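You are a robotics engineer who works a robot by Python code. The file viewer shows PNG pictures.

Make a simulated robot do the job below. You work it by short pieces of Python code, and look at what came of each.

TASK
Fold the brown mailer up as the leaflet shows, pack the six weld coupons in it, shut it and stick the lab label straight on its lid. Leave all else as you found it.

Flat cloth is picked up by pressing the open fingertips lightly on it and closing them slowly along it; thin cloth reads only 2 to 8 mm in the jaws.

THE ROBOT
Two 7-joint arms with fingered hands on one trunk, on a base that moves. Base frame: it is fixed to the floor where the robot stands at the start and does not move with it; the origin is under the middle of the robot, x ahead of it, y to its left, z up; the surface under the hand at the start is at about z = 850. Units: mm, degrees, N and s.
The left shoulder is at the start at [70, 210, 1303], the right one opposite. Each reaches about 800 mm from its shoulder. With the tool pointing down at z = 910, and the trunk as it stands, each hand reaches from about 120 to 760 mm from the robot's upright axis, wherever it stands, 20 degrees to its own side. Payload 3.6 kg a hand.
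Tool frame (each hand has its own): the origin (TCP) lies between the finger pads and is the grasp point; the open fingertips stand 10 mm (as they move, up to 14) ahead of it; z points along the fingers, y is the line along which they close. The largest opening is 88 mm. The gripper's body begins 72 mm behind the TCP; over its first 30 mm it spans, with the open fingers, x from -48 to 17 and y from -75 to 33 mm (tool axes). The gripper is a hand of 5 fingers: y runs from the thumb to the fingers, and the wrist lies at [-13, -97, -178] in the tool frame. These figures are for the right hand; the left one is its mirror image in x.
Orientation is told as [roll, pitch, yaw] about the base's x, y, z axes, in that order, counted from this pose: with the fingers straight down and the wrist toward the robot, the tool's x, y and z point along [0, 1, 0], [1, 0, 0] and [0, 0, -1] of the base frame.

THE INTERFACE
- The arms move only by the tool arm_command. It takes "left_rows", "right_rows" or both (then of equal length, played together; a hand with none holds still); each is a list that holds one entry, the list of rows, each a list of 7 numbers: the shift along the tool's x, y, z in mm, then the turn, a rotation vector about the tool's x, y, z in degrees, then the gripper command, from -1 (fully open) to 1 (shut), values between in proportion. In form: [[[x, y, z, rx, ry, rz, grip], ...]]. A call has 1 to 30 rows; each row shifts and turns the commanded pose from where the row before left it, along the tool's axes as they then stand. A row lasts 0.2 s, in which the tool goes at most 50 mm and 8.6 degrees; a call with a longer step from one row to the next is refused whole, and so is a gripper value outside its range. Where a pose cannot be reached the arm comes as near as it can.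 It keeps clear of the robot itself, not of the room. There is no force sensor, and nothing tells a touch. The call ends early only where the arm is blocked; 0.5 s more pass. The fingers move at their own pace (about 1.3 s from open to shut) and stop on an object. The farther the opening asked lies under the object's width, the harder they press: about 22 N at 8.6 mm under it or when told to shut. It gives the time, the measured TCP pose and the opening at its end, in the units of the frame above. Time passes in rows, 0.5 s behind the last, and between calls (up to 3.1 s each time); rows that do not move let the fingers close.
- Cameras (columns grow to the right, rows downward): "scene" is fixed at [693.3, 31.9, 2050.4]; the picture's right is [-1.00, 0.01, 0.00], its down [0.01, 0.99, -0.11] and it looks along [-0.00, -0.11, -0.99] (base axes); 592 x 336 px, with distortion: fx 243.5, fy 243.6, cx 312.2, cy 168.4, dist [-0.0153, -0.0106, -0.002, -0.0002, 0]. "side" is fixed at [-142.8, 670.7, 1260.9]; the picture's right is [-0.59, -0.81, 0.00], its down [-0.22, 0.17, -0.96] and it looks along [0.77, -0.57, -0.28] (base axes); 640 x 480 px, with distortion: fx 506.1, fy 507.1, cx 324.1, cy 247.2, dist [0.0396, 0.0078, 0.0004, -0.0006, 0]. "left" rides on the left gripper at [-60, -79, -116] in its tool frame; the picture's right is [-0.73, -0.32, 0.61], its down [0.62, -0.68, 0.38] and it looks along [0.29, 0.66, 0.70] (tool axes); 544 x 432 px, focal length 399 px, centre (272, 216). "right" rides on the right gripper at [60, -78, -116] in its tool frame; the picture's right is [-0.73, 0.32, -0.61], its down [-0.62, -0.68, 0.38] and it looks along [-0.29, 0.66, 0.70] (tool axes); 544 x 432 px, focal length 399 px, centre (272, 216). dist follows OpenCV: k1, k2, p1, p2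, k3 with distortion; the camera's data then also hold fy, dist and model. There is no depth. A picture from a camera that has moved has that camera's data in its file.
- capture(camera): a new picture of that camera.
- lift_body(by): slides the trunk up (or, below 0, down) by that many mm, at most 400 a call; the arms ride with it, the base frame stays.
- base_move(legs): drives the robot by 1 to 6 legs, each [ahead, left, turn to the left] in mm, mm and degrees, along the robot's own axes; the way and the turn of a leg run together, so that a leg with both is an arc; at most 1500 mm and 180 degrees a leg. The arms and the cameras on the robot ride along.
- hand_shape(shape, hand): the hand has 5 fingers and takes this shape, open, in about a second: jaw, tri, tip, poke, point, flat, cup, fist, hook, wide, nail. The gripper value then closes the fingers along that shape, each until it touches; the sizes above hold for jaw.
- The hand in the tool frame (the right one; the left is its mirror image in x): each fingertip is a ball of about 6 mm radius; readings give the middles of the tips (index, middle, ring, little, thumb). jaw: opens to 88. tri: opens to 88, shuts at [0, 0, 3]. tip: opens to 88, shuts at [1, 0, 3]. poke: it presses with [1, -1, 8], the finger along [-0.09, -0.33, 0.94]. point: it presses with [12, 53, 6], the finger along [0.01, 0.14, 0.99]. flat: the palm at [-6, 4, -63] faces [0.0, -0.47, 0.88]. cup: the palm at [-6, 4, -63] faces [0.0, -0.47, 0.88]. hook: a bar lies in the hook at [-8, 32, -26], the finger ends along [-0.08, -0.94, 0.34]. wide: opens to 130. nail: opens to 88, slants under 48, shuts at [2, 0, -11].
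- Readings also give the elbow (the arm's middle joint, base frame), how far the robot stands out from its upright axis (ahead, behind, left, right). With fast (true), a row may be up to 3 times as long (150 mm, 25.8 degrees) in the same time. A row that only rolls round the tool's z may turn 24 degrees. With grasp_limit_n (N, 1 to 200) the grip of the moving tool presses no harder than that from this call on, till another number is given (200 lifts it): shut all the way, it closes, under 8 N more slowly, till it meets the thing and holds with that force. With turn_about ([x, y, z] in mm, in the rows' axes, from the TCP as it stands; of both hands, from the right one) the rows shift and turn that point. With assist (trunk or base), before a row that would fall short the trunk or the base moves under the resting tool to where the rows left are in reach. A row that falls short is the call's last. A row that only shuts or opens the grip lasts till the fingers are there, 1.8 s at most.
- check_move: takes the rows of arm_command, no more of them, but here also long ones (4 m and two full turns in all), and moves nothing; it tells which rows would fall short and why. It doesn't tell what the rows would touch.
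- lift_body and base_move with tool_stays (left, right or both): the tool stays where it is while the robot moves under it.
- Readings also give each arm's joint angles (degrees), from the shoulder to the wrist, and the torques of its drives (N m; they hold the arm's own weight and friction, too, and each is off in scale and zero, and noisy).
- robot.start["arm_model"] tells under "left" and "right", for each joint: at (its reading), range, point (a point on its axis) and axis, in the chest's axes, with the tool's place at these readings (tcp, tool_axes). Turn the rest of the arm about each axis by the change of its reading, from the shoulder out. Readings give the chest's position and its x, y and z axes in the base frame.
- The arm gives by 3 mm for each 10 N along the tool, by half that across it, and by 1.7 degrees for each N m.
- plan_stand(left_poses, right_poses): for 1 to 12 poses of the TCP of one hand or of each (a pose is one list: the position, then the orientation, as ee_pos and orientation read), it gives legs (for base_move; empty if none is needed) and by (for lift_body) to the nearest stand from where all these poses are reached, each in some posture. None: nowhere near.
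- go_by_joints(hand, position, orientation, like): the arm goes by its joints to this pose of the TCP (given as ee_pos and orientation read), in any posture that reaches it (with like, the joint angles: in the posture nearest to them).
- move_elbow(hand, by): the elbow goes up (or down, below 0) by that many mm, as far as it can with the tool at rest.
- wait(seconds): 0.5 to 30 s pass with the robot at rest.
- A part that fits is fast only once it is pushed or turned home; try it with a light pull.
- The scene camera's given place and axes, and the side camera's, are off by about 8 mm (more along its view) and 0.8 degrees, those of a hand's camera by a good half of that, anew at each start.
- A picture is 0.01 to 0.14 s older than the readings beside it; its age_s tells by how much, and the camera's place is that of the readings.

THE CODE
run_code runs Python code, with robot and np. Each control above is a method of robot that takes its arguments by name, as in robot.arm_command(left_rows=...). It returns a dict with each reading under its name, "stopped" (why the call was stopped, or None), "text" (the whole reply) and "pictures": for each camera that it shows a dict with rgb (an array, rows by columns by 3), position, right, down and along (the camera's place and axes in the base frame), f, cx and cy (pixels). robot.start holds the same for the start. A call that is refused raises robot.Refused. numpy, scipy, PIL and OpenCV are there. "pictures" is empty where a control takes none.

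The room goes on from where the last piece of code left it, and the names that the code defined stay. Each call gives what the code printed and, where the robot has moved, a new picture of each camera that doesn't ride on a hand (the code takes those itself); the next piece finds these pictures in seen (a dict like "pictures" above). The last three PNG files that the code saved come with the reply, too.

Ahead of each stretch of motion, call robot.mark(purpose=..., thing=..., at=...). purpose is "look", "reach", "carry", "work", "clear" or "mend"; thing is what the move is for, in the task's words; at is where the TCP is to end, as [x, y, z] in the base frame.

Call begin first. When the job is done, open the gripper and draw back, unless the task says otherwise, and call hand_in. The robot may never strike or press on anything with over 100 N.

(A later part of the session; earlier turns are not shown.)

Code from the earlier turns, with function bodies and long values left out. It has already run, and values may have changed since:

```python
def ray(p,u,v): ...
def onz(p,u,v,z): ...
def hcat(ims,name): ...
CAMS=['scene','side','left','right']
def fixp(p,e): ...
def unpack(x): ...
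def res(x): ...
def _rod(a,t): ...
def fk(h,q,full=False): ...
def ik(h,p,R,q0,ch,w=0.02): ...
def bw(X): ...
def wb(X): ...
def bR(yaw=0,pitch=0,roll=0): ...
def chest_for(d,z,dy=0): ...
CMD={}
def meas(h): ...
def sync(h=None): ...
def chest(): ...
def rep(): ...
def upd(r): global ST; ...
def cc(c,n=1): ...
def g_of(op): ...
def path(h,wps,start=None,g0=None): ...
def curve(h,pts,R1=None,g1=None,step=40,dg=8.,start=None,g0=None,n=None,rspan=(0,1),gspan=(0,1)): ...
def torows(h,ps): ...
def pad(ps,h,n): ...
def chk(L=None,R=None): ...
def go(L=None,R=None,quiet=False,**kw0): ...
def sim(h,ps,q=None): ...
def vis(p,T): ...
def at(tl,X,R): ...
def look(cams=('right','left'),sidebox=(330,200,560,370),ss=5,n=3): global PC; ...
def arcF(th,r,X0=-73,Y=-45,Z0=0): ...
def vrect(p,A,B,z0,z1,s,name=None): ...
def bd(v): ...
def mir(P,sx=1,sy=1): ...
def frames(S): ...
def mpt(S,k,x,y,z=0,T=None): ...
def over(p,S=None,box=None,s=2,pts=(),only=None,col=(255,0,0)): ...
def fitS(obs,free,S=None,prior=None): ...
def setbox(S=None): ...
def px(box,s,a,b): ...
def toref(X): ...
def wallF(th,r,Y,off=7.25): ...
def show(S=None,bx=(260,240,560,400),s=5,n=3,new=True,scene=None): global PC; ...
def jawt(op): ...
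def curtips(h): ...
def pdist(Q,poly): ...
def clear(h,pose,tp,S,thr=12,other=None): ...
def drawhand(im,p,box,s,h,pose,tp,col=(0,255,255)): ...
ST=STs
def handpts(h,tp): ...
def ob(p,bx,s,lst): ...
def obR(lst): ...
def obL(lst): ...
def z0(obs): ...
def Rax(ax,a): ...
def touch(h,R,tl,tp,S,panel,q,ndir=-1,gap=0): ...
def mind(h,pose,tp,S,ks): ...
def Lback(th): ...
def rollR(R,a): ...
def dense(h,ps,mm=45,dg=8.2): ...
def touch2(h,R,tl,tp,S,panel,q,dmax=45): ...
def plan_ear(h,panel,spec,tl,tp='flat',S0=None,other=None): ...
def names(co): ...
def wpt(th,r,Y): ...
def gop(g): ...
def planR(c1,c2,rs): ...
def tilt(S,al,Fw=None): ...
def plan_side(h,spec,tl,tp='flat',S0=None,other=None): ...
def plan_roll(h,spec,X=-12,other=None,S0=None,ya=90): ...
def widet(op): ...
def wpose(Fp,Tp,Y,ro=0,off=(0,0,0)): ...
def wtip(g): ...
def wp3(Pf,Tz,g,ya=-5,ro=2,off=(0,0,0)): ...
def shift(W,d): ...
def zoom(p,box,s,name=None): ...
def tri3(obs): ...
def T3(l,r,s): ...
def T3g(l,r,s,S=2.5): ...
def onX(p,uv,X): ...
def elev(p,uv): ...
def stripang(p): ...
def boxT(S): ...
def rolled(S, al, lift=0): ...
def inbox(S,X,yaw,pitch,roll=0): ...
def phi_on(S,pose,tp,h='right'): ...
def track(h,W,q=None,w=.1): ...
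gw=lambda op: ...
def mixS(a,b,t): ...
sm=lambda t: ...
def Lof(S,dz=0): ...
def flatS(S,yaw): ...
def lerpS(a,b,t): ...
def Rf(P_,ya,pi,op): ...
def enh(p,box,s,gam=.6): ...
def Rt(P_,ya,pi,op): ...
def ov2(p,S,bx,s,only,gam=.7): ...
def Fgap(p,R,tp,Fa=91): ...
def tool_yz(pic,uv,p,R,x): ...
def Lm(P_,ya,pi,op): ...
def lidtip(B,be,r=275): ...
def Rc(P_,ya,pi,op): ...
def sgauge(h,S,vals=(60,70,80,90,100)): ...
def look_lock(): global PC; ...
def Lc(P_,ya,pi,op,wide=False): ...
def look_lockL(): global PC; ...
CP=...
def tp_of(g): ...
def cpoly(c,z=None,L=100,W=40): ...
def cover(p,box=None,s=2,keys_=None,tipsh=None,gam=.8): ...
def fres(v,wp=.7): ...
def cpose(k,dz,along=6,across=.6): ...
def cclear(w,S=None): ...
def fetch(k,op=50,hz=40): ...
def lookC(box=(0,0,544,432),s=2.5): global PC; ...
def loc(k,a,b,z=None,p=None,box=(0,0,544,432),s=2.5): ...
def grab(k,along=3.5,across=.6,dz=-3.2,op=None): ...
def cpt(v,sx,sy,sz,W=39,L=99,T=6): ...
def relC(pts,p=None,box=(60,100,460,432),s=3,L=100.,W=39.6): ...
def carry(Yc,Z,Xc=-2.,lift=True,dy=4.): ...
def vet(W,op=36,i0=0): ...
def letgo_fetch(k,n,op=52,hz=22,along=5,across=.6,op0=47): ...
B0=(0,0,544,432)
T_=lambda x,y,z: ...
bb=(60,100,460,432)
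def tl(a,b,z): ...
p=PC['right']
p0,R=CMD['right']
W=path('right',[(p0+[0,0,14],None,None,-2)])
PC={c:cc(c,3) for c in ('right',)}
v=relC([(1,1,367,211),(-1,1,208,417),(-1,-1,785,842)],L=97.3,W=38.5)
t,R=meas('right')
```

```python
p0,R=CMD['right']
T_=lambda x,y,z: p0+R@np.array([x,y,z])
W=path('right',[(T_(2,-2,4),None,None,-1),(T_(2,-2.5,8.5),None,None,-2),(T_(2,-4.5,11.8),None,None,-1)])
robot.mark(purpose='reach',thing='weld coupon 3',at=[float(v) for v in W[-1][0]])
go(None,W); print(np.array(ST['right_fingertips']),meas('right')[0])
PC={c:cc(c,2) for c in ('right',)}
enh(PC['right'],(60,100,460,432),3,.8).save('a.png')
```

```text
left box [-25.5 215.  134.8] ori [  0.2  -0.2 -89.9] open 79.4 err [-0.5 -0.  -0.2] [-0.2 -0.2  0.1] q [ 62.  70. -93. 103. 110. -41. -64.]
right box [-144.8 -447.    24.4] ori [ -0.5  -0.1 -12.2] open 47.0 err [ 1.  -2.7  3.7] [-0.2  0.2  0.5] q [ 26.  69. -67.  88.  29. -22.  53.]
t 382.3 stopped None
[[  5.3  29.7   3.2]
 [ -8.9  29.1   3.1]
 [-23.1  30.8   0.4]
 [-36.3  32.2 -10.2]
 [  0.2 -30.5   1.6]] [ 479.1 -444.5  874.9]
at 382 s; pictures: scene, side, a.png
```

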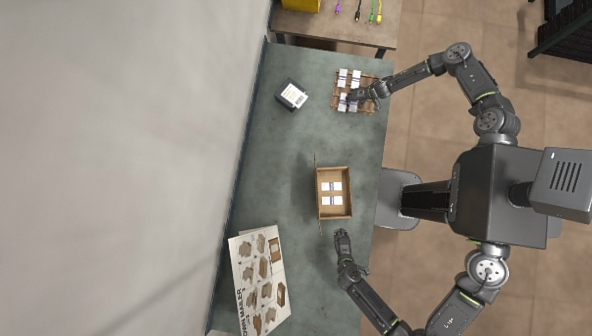

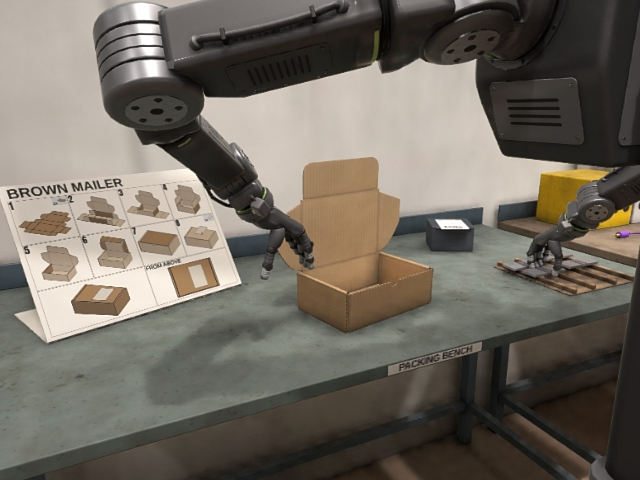

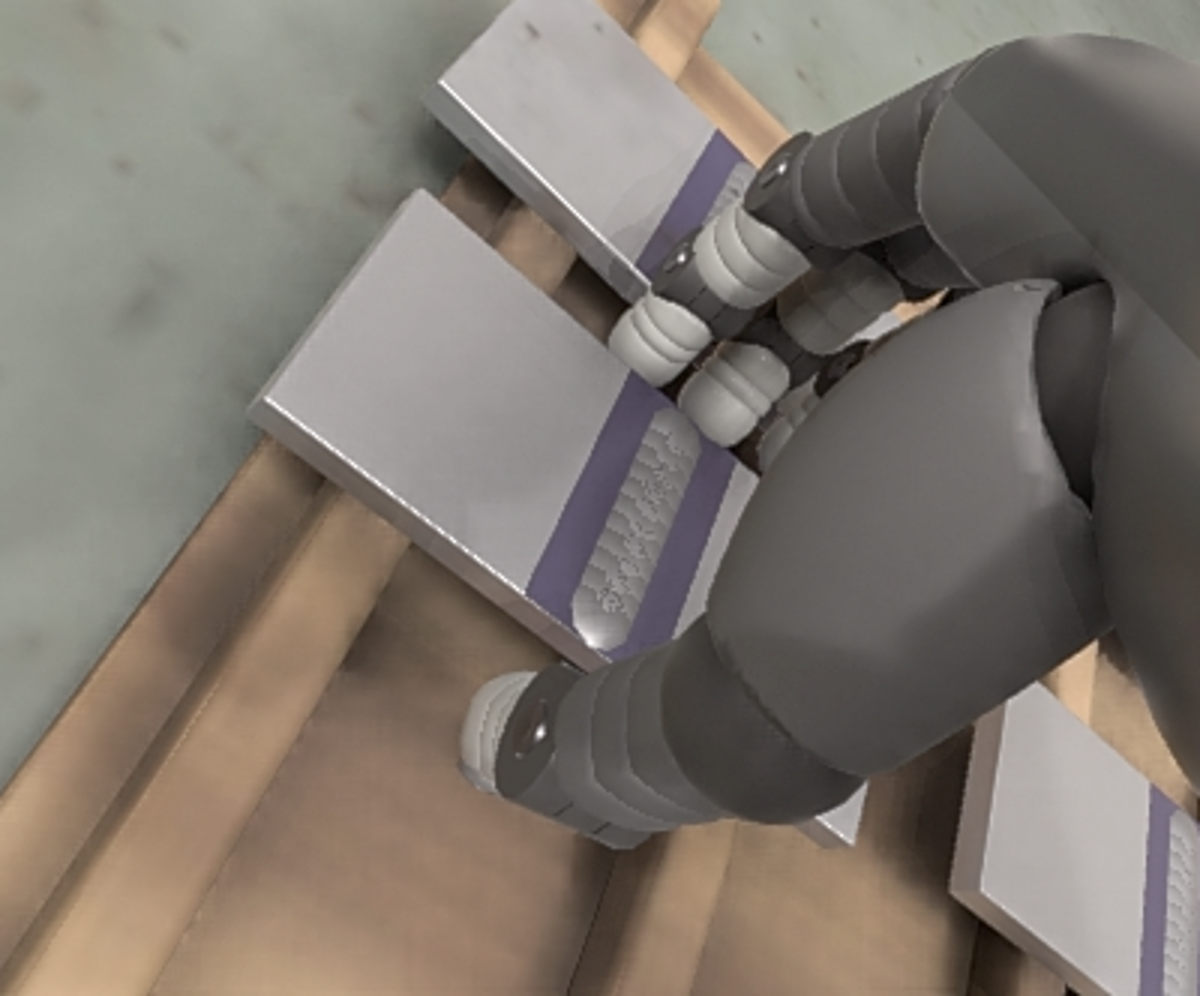

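```python
v=relC([(1,1,421,187),(-1,1,264,398),(-1,-1,853,843)],L=97.3,W=38.5)
t,R_=meas('right'); dz=(R_.T@(v[:3]-t))[2]+0.8; print(dz)
p0,R=CMD['right']; p=p0+R@np.array([0,-1.5,float(np.clip(dz,0,4))])
W=path('right',[(p,None,None,-1),(p,None,1.,-1),(p+[-1,0,12],None,None,-2)])
go(None,W[:2],quiet=True); print(np.array(ST['right_fingertips']),meas('right')[0],ST['right_opening'])
if 30<ST['right_opening']<42:
    robot.mark(purpose='carry',thing='weld coupon 3',at=[float(v) for v in bw((-2,37,19))])
    go(None,W[2:])
PC={c:cc(c,2) for c in ('right',)}
enh(PC['right'],(60,100,460,432),3,.8).save('a.png')
```

```text
world [ 482.6 -450.4  871.8   -9.7] tool [-5.2  4.4  3.1] res [-0.2  0.1  0.1 -0.1  0.1  0. ]
3.906416830986408
[[  5.1  25.1   2.7]
 [-10.3  26.    2.5]
 [-22.7  24.2   0.3]
 [-36.2  22.3 -10.3]
 [  1.3 -23.5   1.6]] [ 477.9 -444.4  870.8] 36.8
left box [-25.6 214.8 134.9] ori [  0.2  -0.1 -89.9] open 79.4 err [-0.6 -0.2 -0.1] [-0.1 -0.2  0.1] q [ 63.  70. -93. 103. 110. -41. -64.]
right box [-146.7 -446.8   29. ] ori [ -0.5   0.  -12.2] open 35.9 err [ 1.5 -2.8  0.2] [-0.1  0.3  0.5] q [ 28.  70. -69.  90.  28. -22.  56.]
t 384.8 stopped None
at 385 s; pictures: scene, side, a.png
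```

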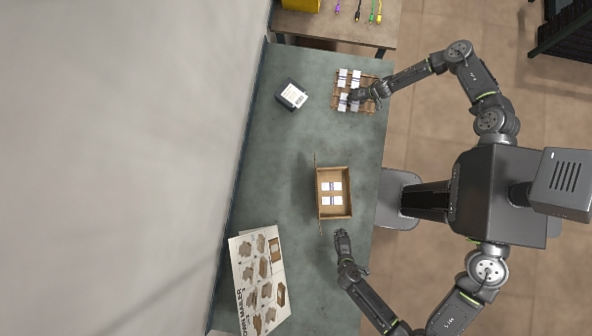

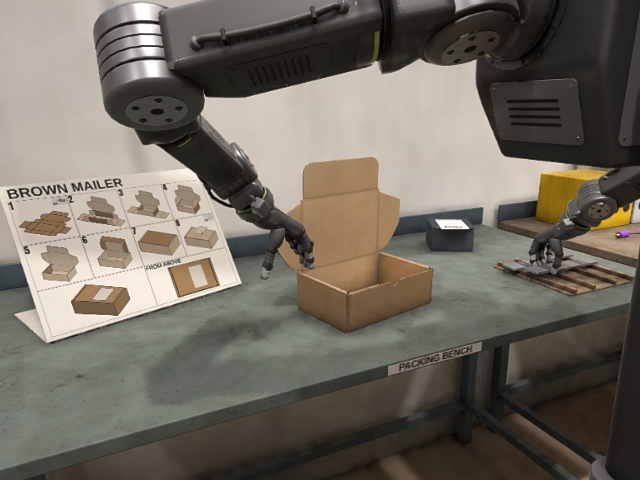

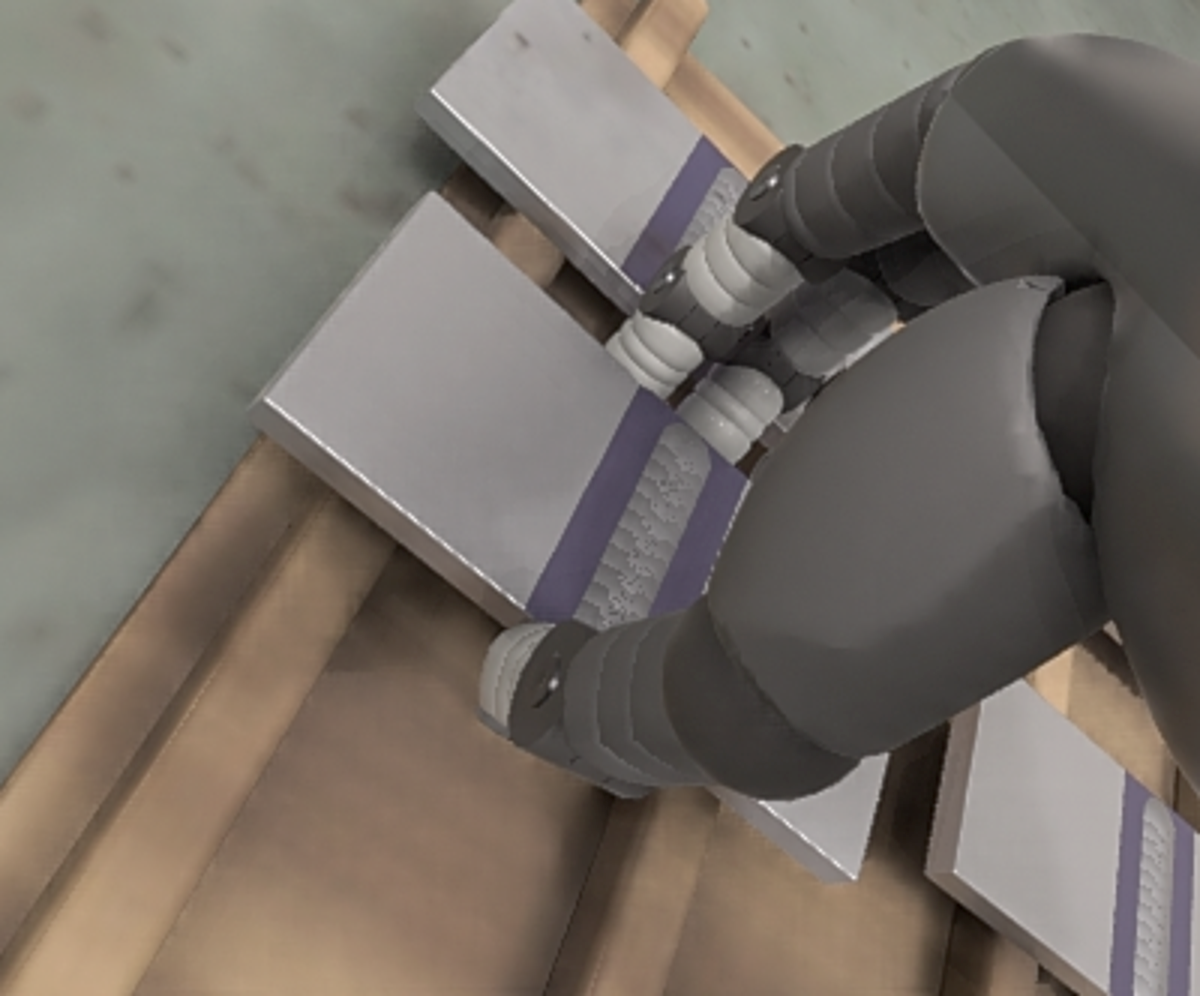

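```python
def held(pts):
    v=relC(pts,L=97.3,W=38.5); t,R_=meas('right'); return R_.T@(v[:3]-t)
def place(c,Yc,Ztop,Xc=5.):
    W=carry(Yc,Ztop+6+c[2],Xc=Xc+c[0],lift=False,dy=-c[1])
    if vet(W):
        robot.mark(purpose='carry',thing='weld coupon',at=[float(v) for v in W[-1][0]])
        go(None,W); print(np.array(ST['right_fingertips']))
        global PC
        PC={c:cc(c,2) for c in CAMS}
        hcat([enh(PC['right'],(0,0,544,432),2,.8),enh(PC['left'],(150,0,420,270),3,.8)],'a.png')
c=held([(1,1,434,190),(-1,1,264,400),(-1,-1,856,879)])
offB=np.array([-0.3,0.,2.8])
place(c,35,11)
```

```text
world [ 474.9 -450.1  881.2  -11.9] tool [-6.  -1.3 -1.7] res [-0.5  0.7  0.1 -0.6  0.3  0. ]
coupon (19, 'B', 15)
[-0.7 36.3 16.5] base:middle2 5,index2 5,thumb2 6 | table:middle2 8,index2 8,thumb2 8
[-0.7 36.3 12.5] base:middle2 1,index2 1,thumb2 2 | table:middle2 4,index2 4,thumb2 4
19 rows: every row is in reach
right fingertips at the last pose, as now bent (base frame): [[595.0, 67.0, 862.0], [610.0, 67.0, 862.0], [623.0, 67.0, 865.0], [637.0, 65.0, 875.0], [602.0, 19.0, 862.0]]
left box [-26.1 216.4 134.2] ori [  0.1  -0.2 -89.9] open 79.4 err [-1.1  1.4 -0.8] [-0.2 -0.1  0.1] q [ 63.  70. -93. 103. 110. -40. -63.]
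right box [-0.9 34.5 13.9] ori [ 0.3 -0.1 90.6] open 35.5 err [-0.2 -1.8  1.4] [0.1 0.3 0.6] q [ 52.  -4. -78.  36.  96. -55. -82.]
t 389.1 stopped None
[[  5.1  25.1   2.7]
 [ -9.5  25.6   2.9]
 [-22.7  24.2   0.3]
 [-36.7  21.1 -10.1]
 [ -0.1 -23.9   3.2]]
at 389 s; pictures: scene, side, a.png
```

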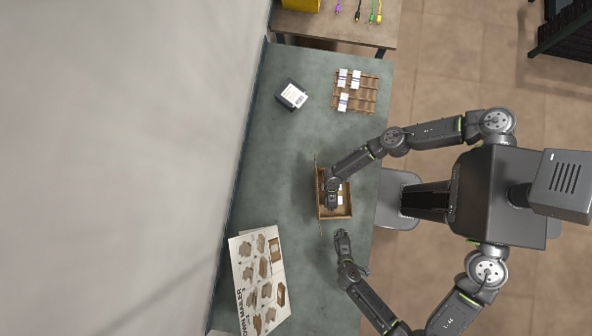

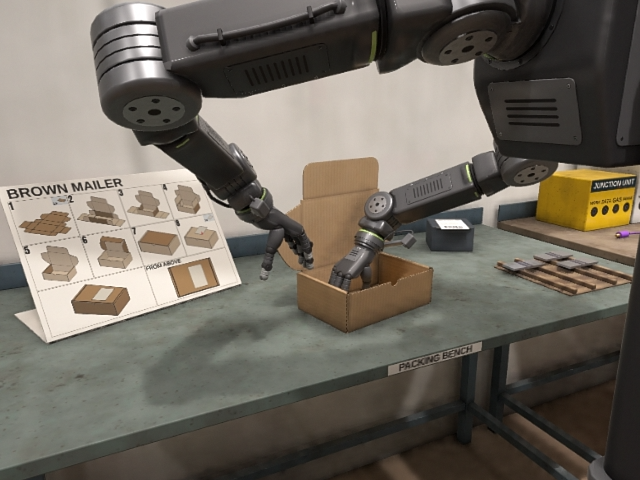

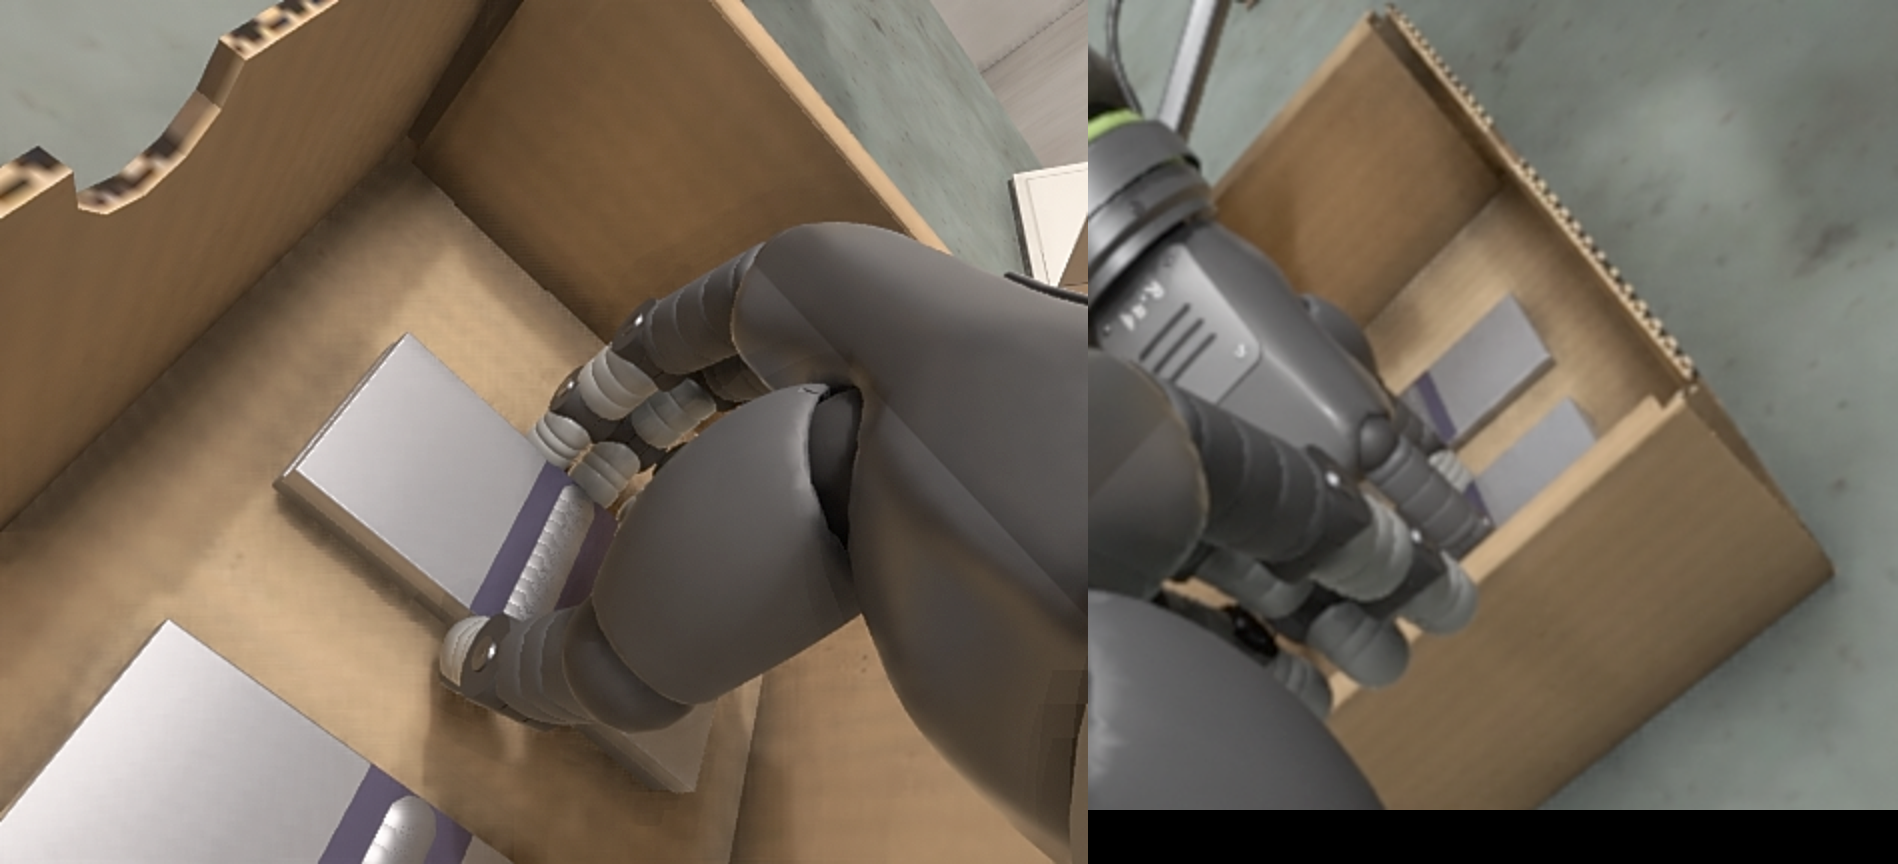

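```python
ZT=871.8; CP.pop('A2'); CP['B2']=[467.3,-573.5,-10]; CP['B3']=[536.5,-583,-9.7]; CP['A3']=[537.5,-453.3,-12.6]
offC=np.array([1.0,-3.0,2.0])
letgo_fetch('B2',4,op=50,along=4.5,across=0.5)
```

```text
20 rows: every row is in reach
right fingertips at the last pose, as now bent (base frame): [[495.0, -569.0, 890.0], [492.0, -582.0, 890.0], [489.0, -596.0, 893.0], [484.0, -608.0, 904.0], [447.0, -565.0, 890.0]]
left box [-27.  214.2 134.1] ori [  0.1  -0.1 -89.9] open 79.4 err [-2.  -0.8 -0.9] [-0.1 -0.1  0.1] q [ 62.  70. -93. 102. 110. -40. -64.]
right box [-160.1 -572.1   42.2] ori [ -0.1   0.2 -12.7] open 50.0 err [ 1.3 -4.1  0.9] [0.3 0.4 0.1] q [ 35.  70. -73.  64. 110. -15. -27.]
t 396.5 stopped None
[[  5.   30.5   2.6]
 [ -8.   30.9   2.2]
 [-23.4  31.3  -0.4]
 [-36.4  33.9 -10.7]
 [ -0.4 -31.    2.7]]
at 396 s; pictures: scene, side, a.png, b.png
```

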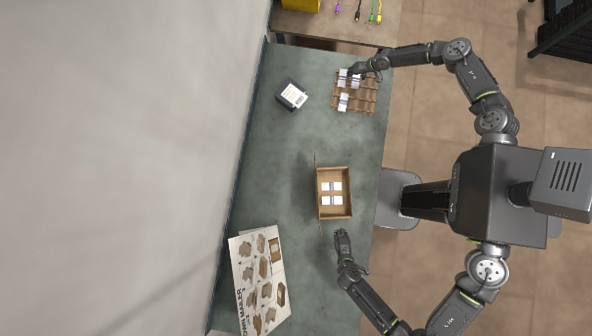

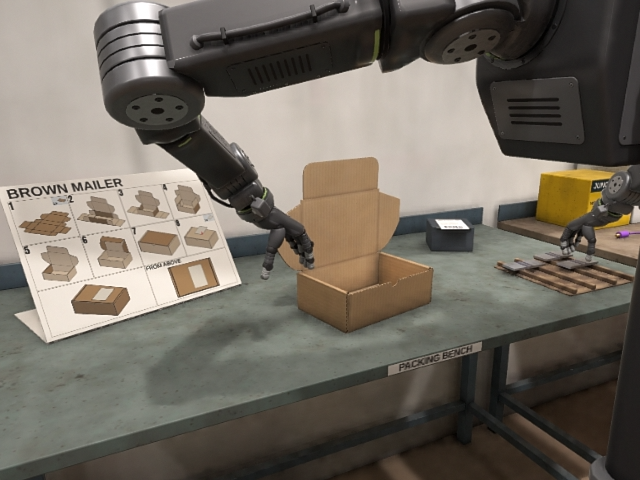

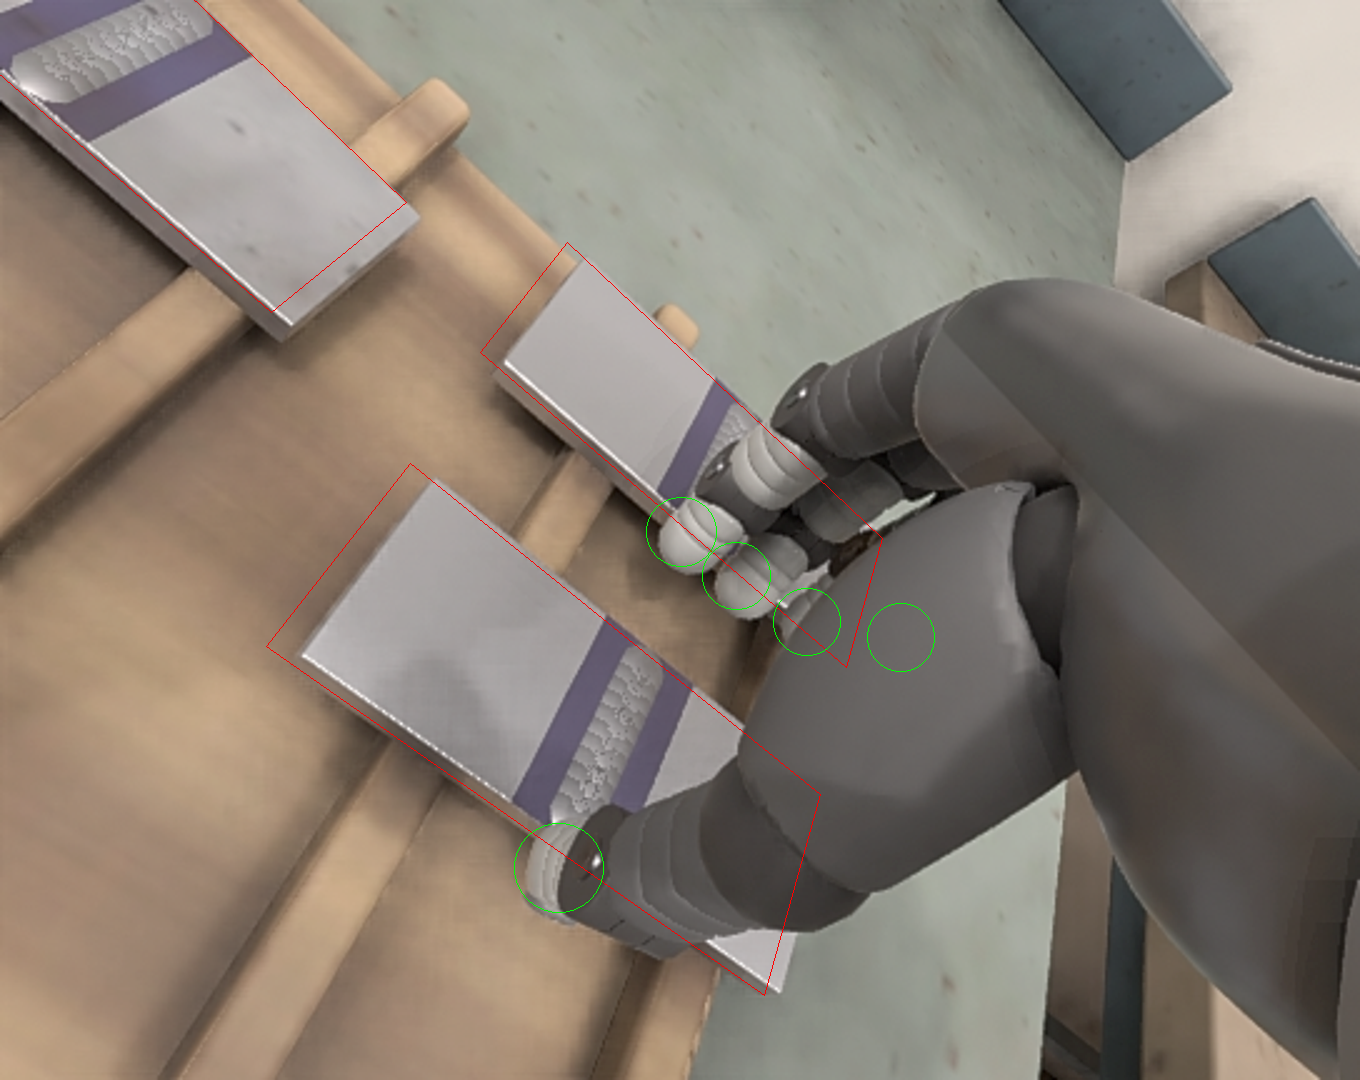

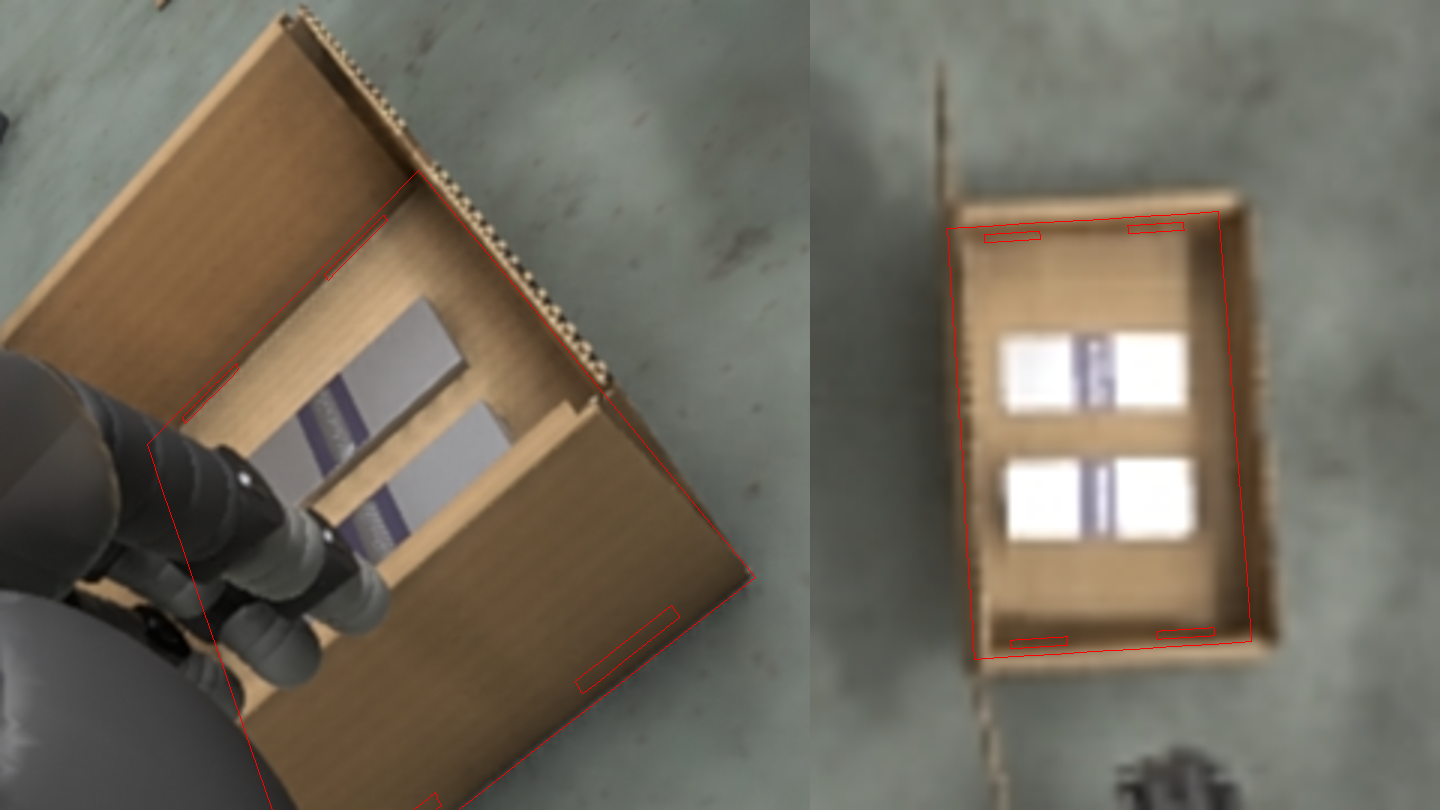

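```python
def take(pts,n,xo=-5.,zt=-1.2):
    global PC
    v=relC(pts,box=B0,s=2.5,L=97.3,W=38.5); t,R_=meas('right'); c=R_.T@(v[:3]-t)
    p0,R=CMD['right']; d=np.array([c[0]-xo,c[1],c[2]-zt]); assert abs(d[0])<9 and abs(d[1])<6 and 15<d[2]<30,d
    p=p0+R@d
    W=path('right',[(p+[0,0,13],None,None,-1),(p+[0,0,3],None,None,-1),(p,None,None,-1),(p,None,1.,-1),(p+[0,0,12],None,None,-2)])
    go(None,W[:4],quiet=True); print(meas('right')[0],meas('right')[0]-CMD['right'][0],ST['right_opening'])
    if 30<ST['right_opening']<42:
        robot.mark(purpose='carry',thing='weld coupon %d'%n,at=[float(v) for v in bw((0,35 if n%2 else -33,15+7*((n-3)//2)))])
        go(None,W[4:])
    PC={c:cc(c,2) for c in ('right',)}
    enh(PC['right'],(60,100,460,432),3,.8).save('a.png')
take([(1,1,435,479),(-1,1,302,654),(-1,-1,780,991)],4)
```

```text
world [ 467.5 -576.7  873.2  -10. ] tool [-6.6 -0.3 19.6] res [ 0.1 -0.5  0.1  0.4 -0.2  0. ]
[ 469.2 -571.2  872. ] [ 2.1 -3.4  0.9] 34.5
left box [-26.8 214.1 134.1] ori [  0.1  -0.1 -89.9] open 79.4 err [-1.8 -0.9 -0.9] [-0.1 -0.1  0.1] q [ 62.  70. -93. 103. 110. -40. -64.]
right box [-160.7 -572.7   33.3] ori [ -0.2   0.2 -12.6] open 34.5 err [ 1.2 -3.1  0.7] [0.2 0.5 0.2] q [ 33.  69. -71.  62. 112. -15. -30.]
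t 400.0 stopped None
at 400 s; pictures: scene, side, a.png
```

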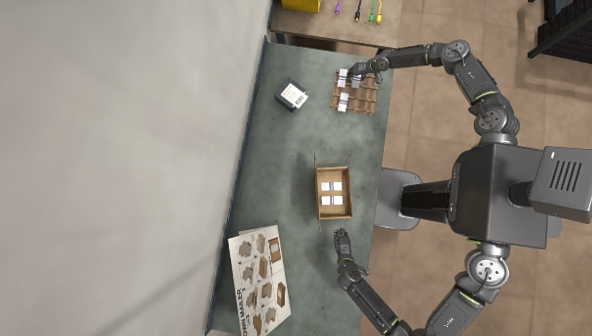

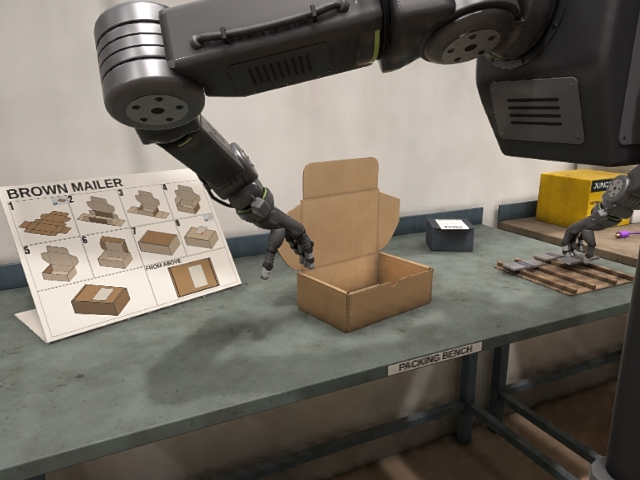

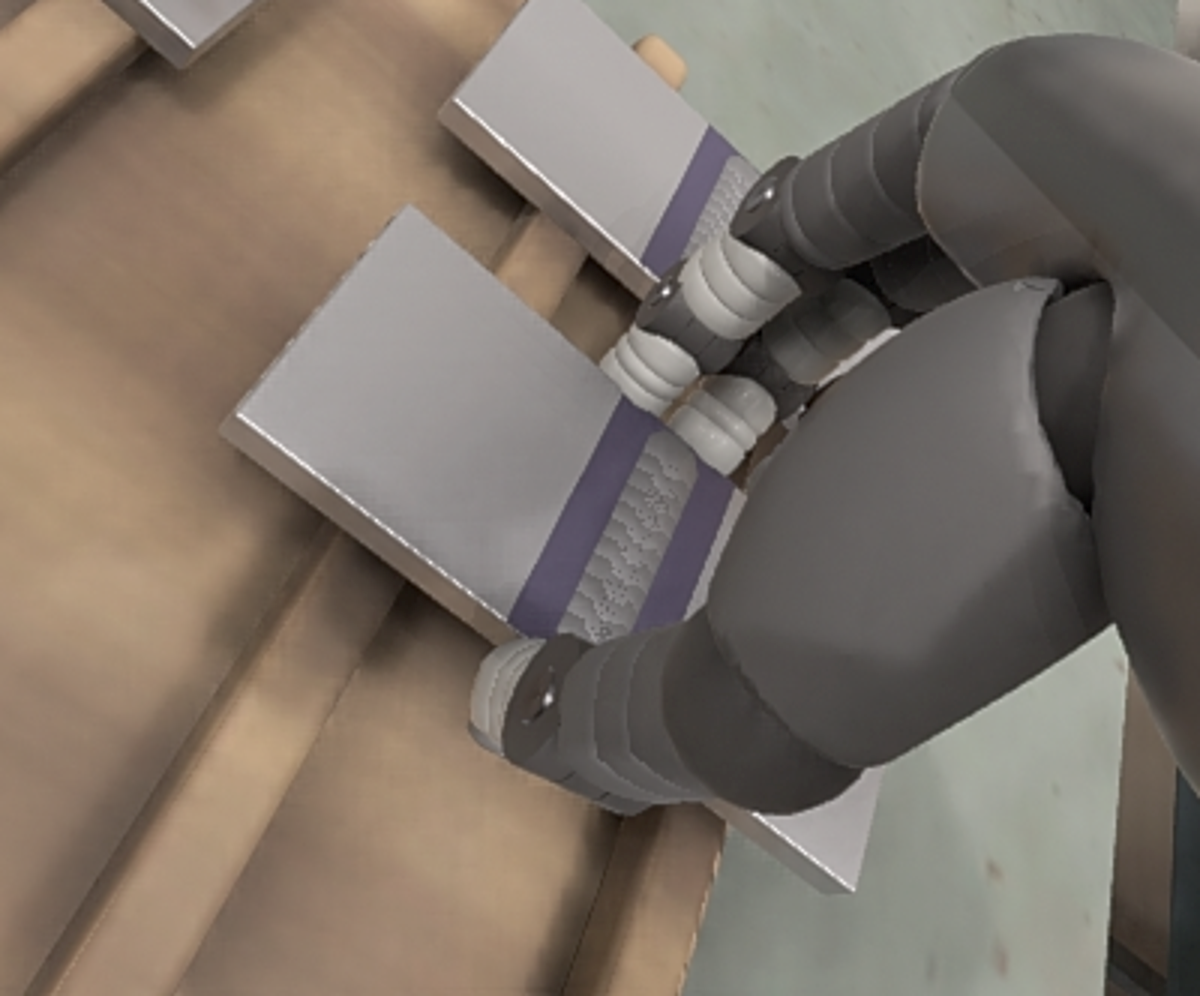

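```python
c=held([(1,1,409,205),(-1,1,236,414),(-1,-1,855,889)])
offB=np.array([-0.3,-1.8,1.8])
place(c,-32,11)
```

```text
world [ 465.2 -572.6  883.9  -11.2] tool [-2.3 -2.8 -0.1] res [ 0.2 -1.8  0.6  1.3 -0.9  0.2]
coupon (15, 'B', 15)
[  3.  -27.4  19.1] base:middle2 8,index2 8,thumb2 8 | table:middle2 10,index2 11,thumb2 11
[  3.  -27.4  15.1] base:middle2 4,index2 4,thumb2 4 | table:middle2 6,index2 7,thumb2 7
19 rows: every row is in reach
right fingertips at the last pose, as now bent (base frame): [[603.0, 0.0, 863.0], [617.0, 1.0, 864.0], [631.0, 2.0, 867.0], [643.0, -1.0, 877.0], [609.0, -47.0, 865.0]]
left box [-25.7 215.6 134.7] ori [  0.1  -0.2 -89.9] open 79.4 err [-0.7  0.6 -0.3] [-0.2 -0.1  0.1] q [ 63.  70. -93. 103. 110. -41. -63.]
right box [  2.8 -28.1  15.6] ori [ 0.2 -0.2 90. ] open 33.3 err [-0.1 -0.8  0.5] [0.2 0.2 0. ] q [ 52.   6. -78.  42. 100. -57. -84.]
t 404.8 stopped None
[[  5.1  21.6   4.2]
 [ -9.1  21.9   2.8]
 [-21.5  23.1  -0.2]
 [-35.1  19.2 -10.3]
 [ -0.2 -25.9   3. ]]
at 405 s; pictures: scene, side, a.png
```

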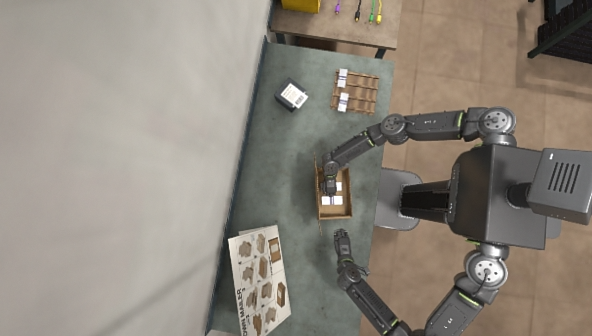

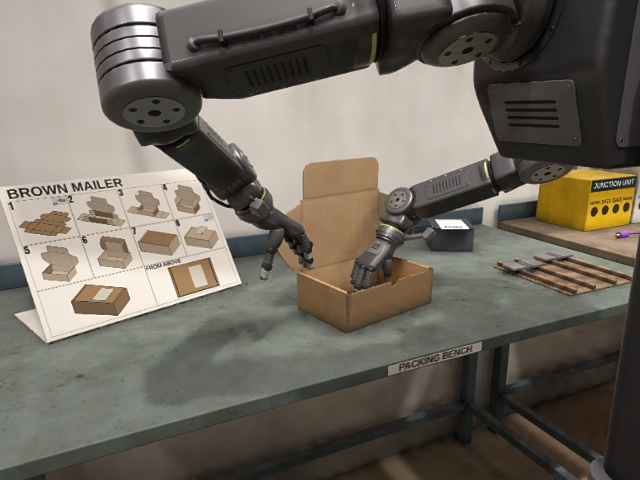

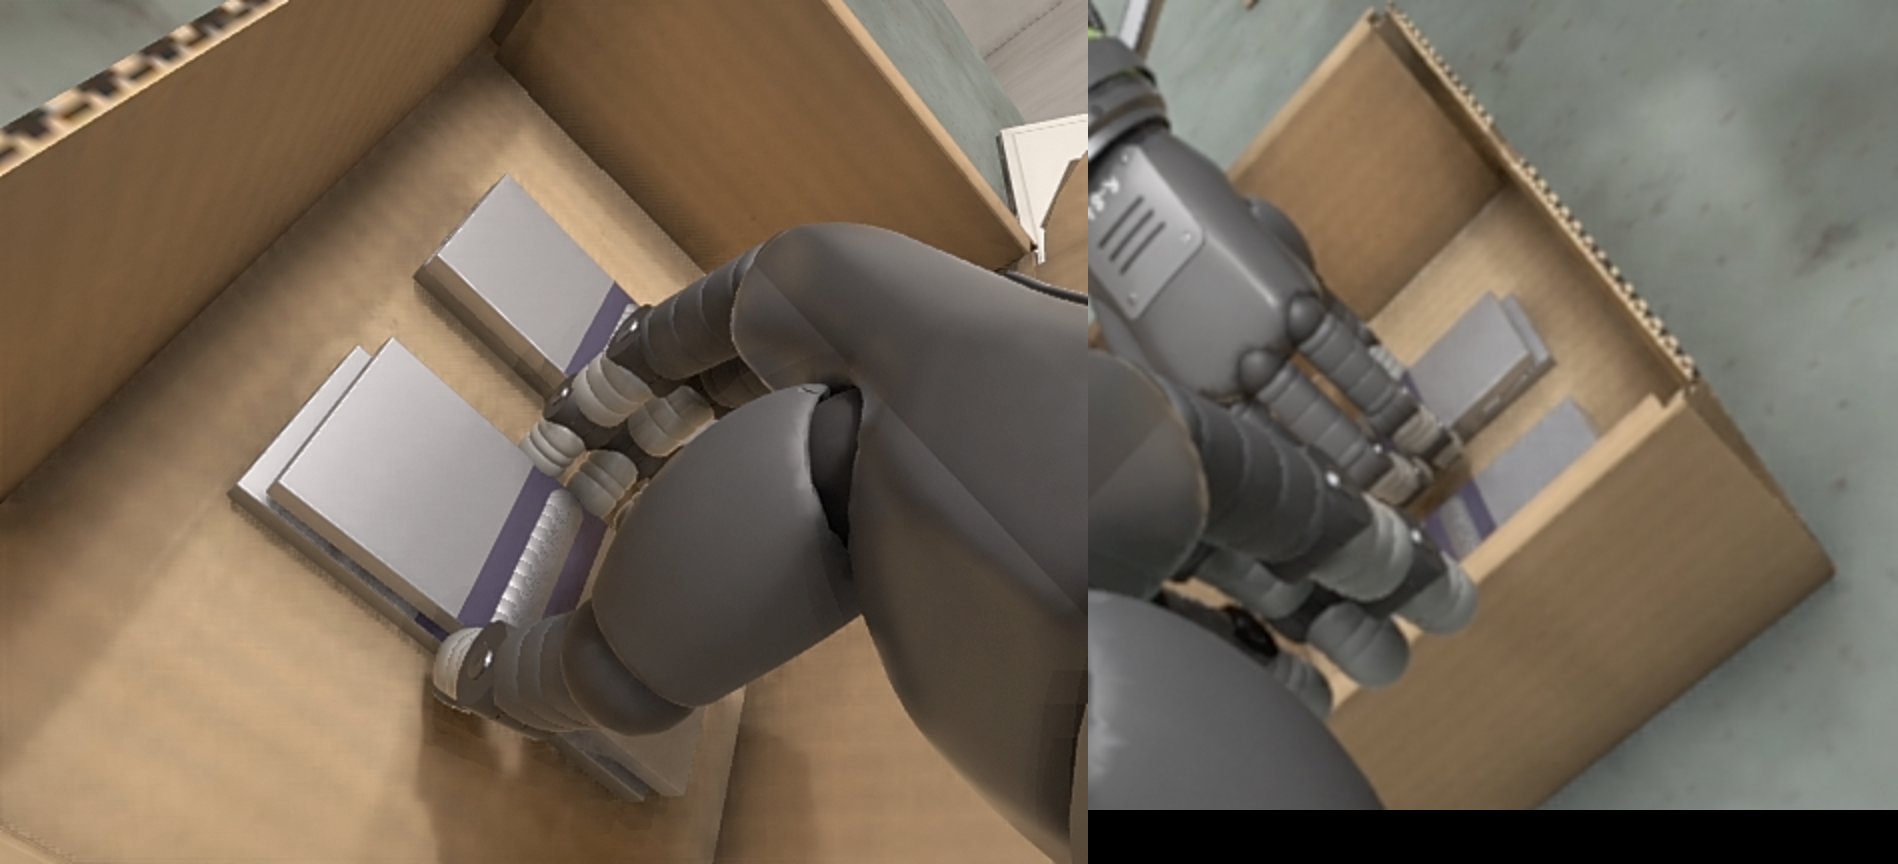

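```python
CP.pop('B2'); CP['A3']=[538,-454.5,-12.6]; CP['B3']=[536.8,-586,-9.7]; offC=np.array([1.0,-3.0,1.2])
letgo_fetch('A3',5,op=50,along=5,across=0.)
```

```text
20 rows: every row is in reach
right fingertips at the last pose, as now bent (base frame): [[562.0, -449.0, 890.0], [559.0, -463.0, 891.0], [557.0, -476.0, 894.0], [550.0, -487.0, 904.0], [514.0, -443.0, 891.0]]
left box [-25.8 215.  134.5] ori [  0.2  -0.1 -89.9] open 79.4 err [-0.8 -0.  -0.5] [-0.1 -0.2  0.1] q [ 63.  70. -93. 103. 110. -41. -64.]
right box [ -85.8 -456.1   43. ] ori [ -0.5   0.  -15.4] open 50.8 err [ 0.1 -4.6  0.9] [-0.1  0.3 -0. ] q [ 39.  63. -73.  81.  40. -26.  47.]
t 410.8 stopped None
[[  4.9  31.5   4.1]
 [ -9.   30.8   3.3]
 [-22.4  31.2   0.2]
 [-35.2  33.3 -10.6]
 [  0.  -30.8   2.9]]
at 411 s; pictures: scene, side, a.png, b.png
```

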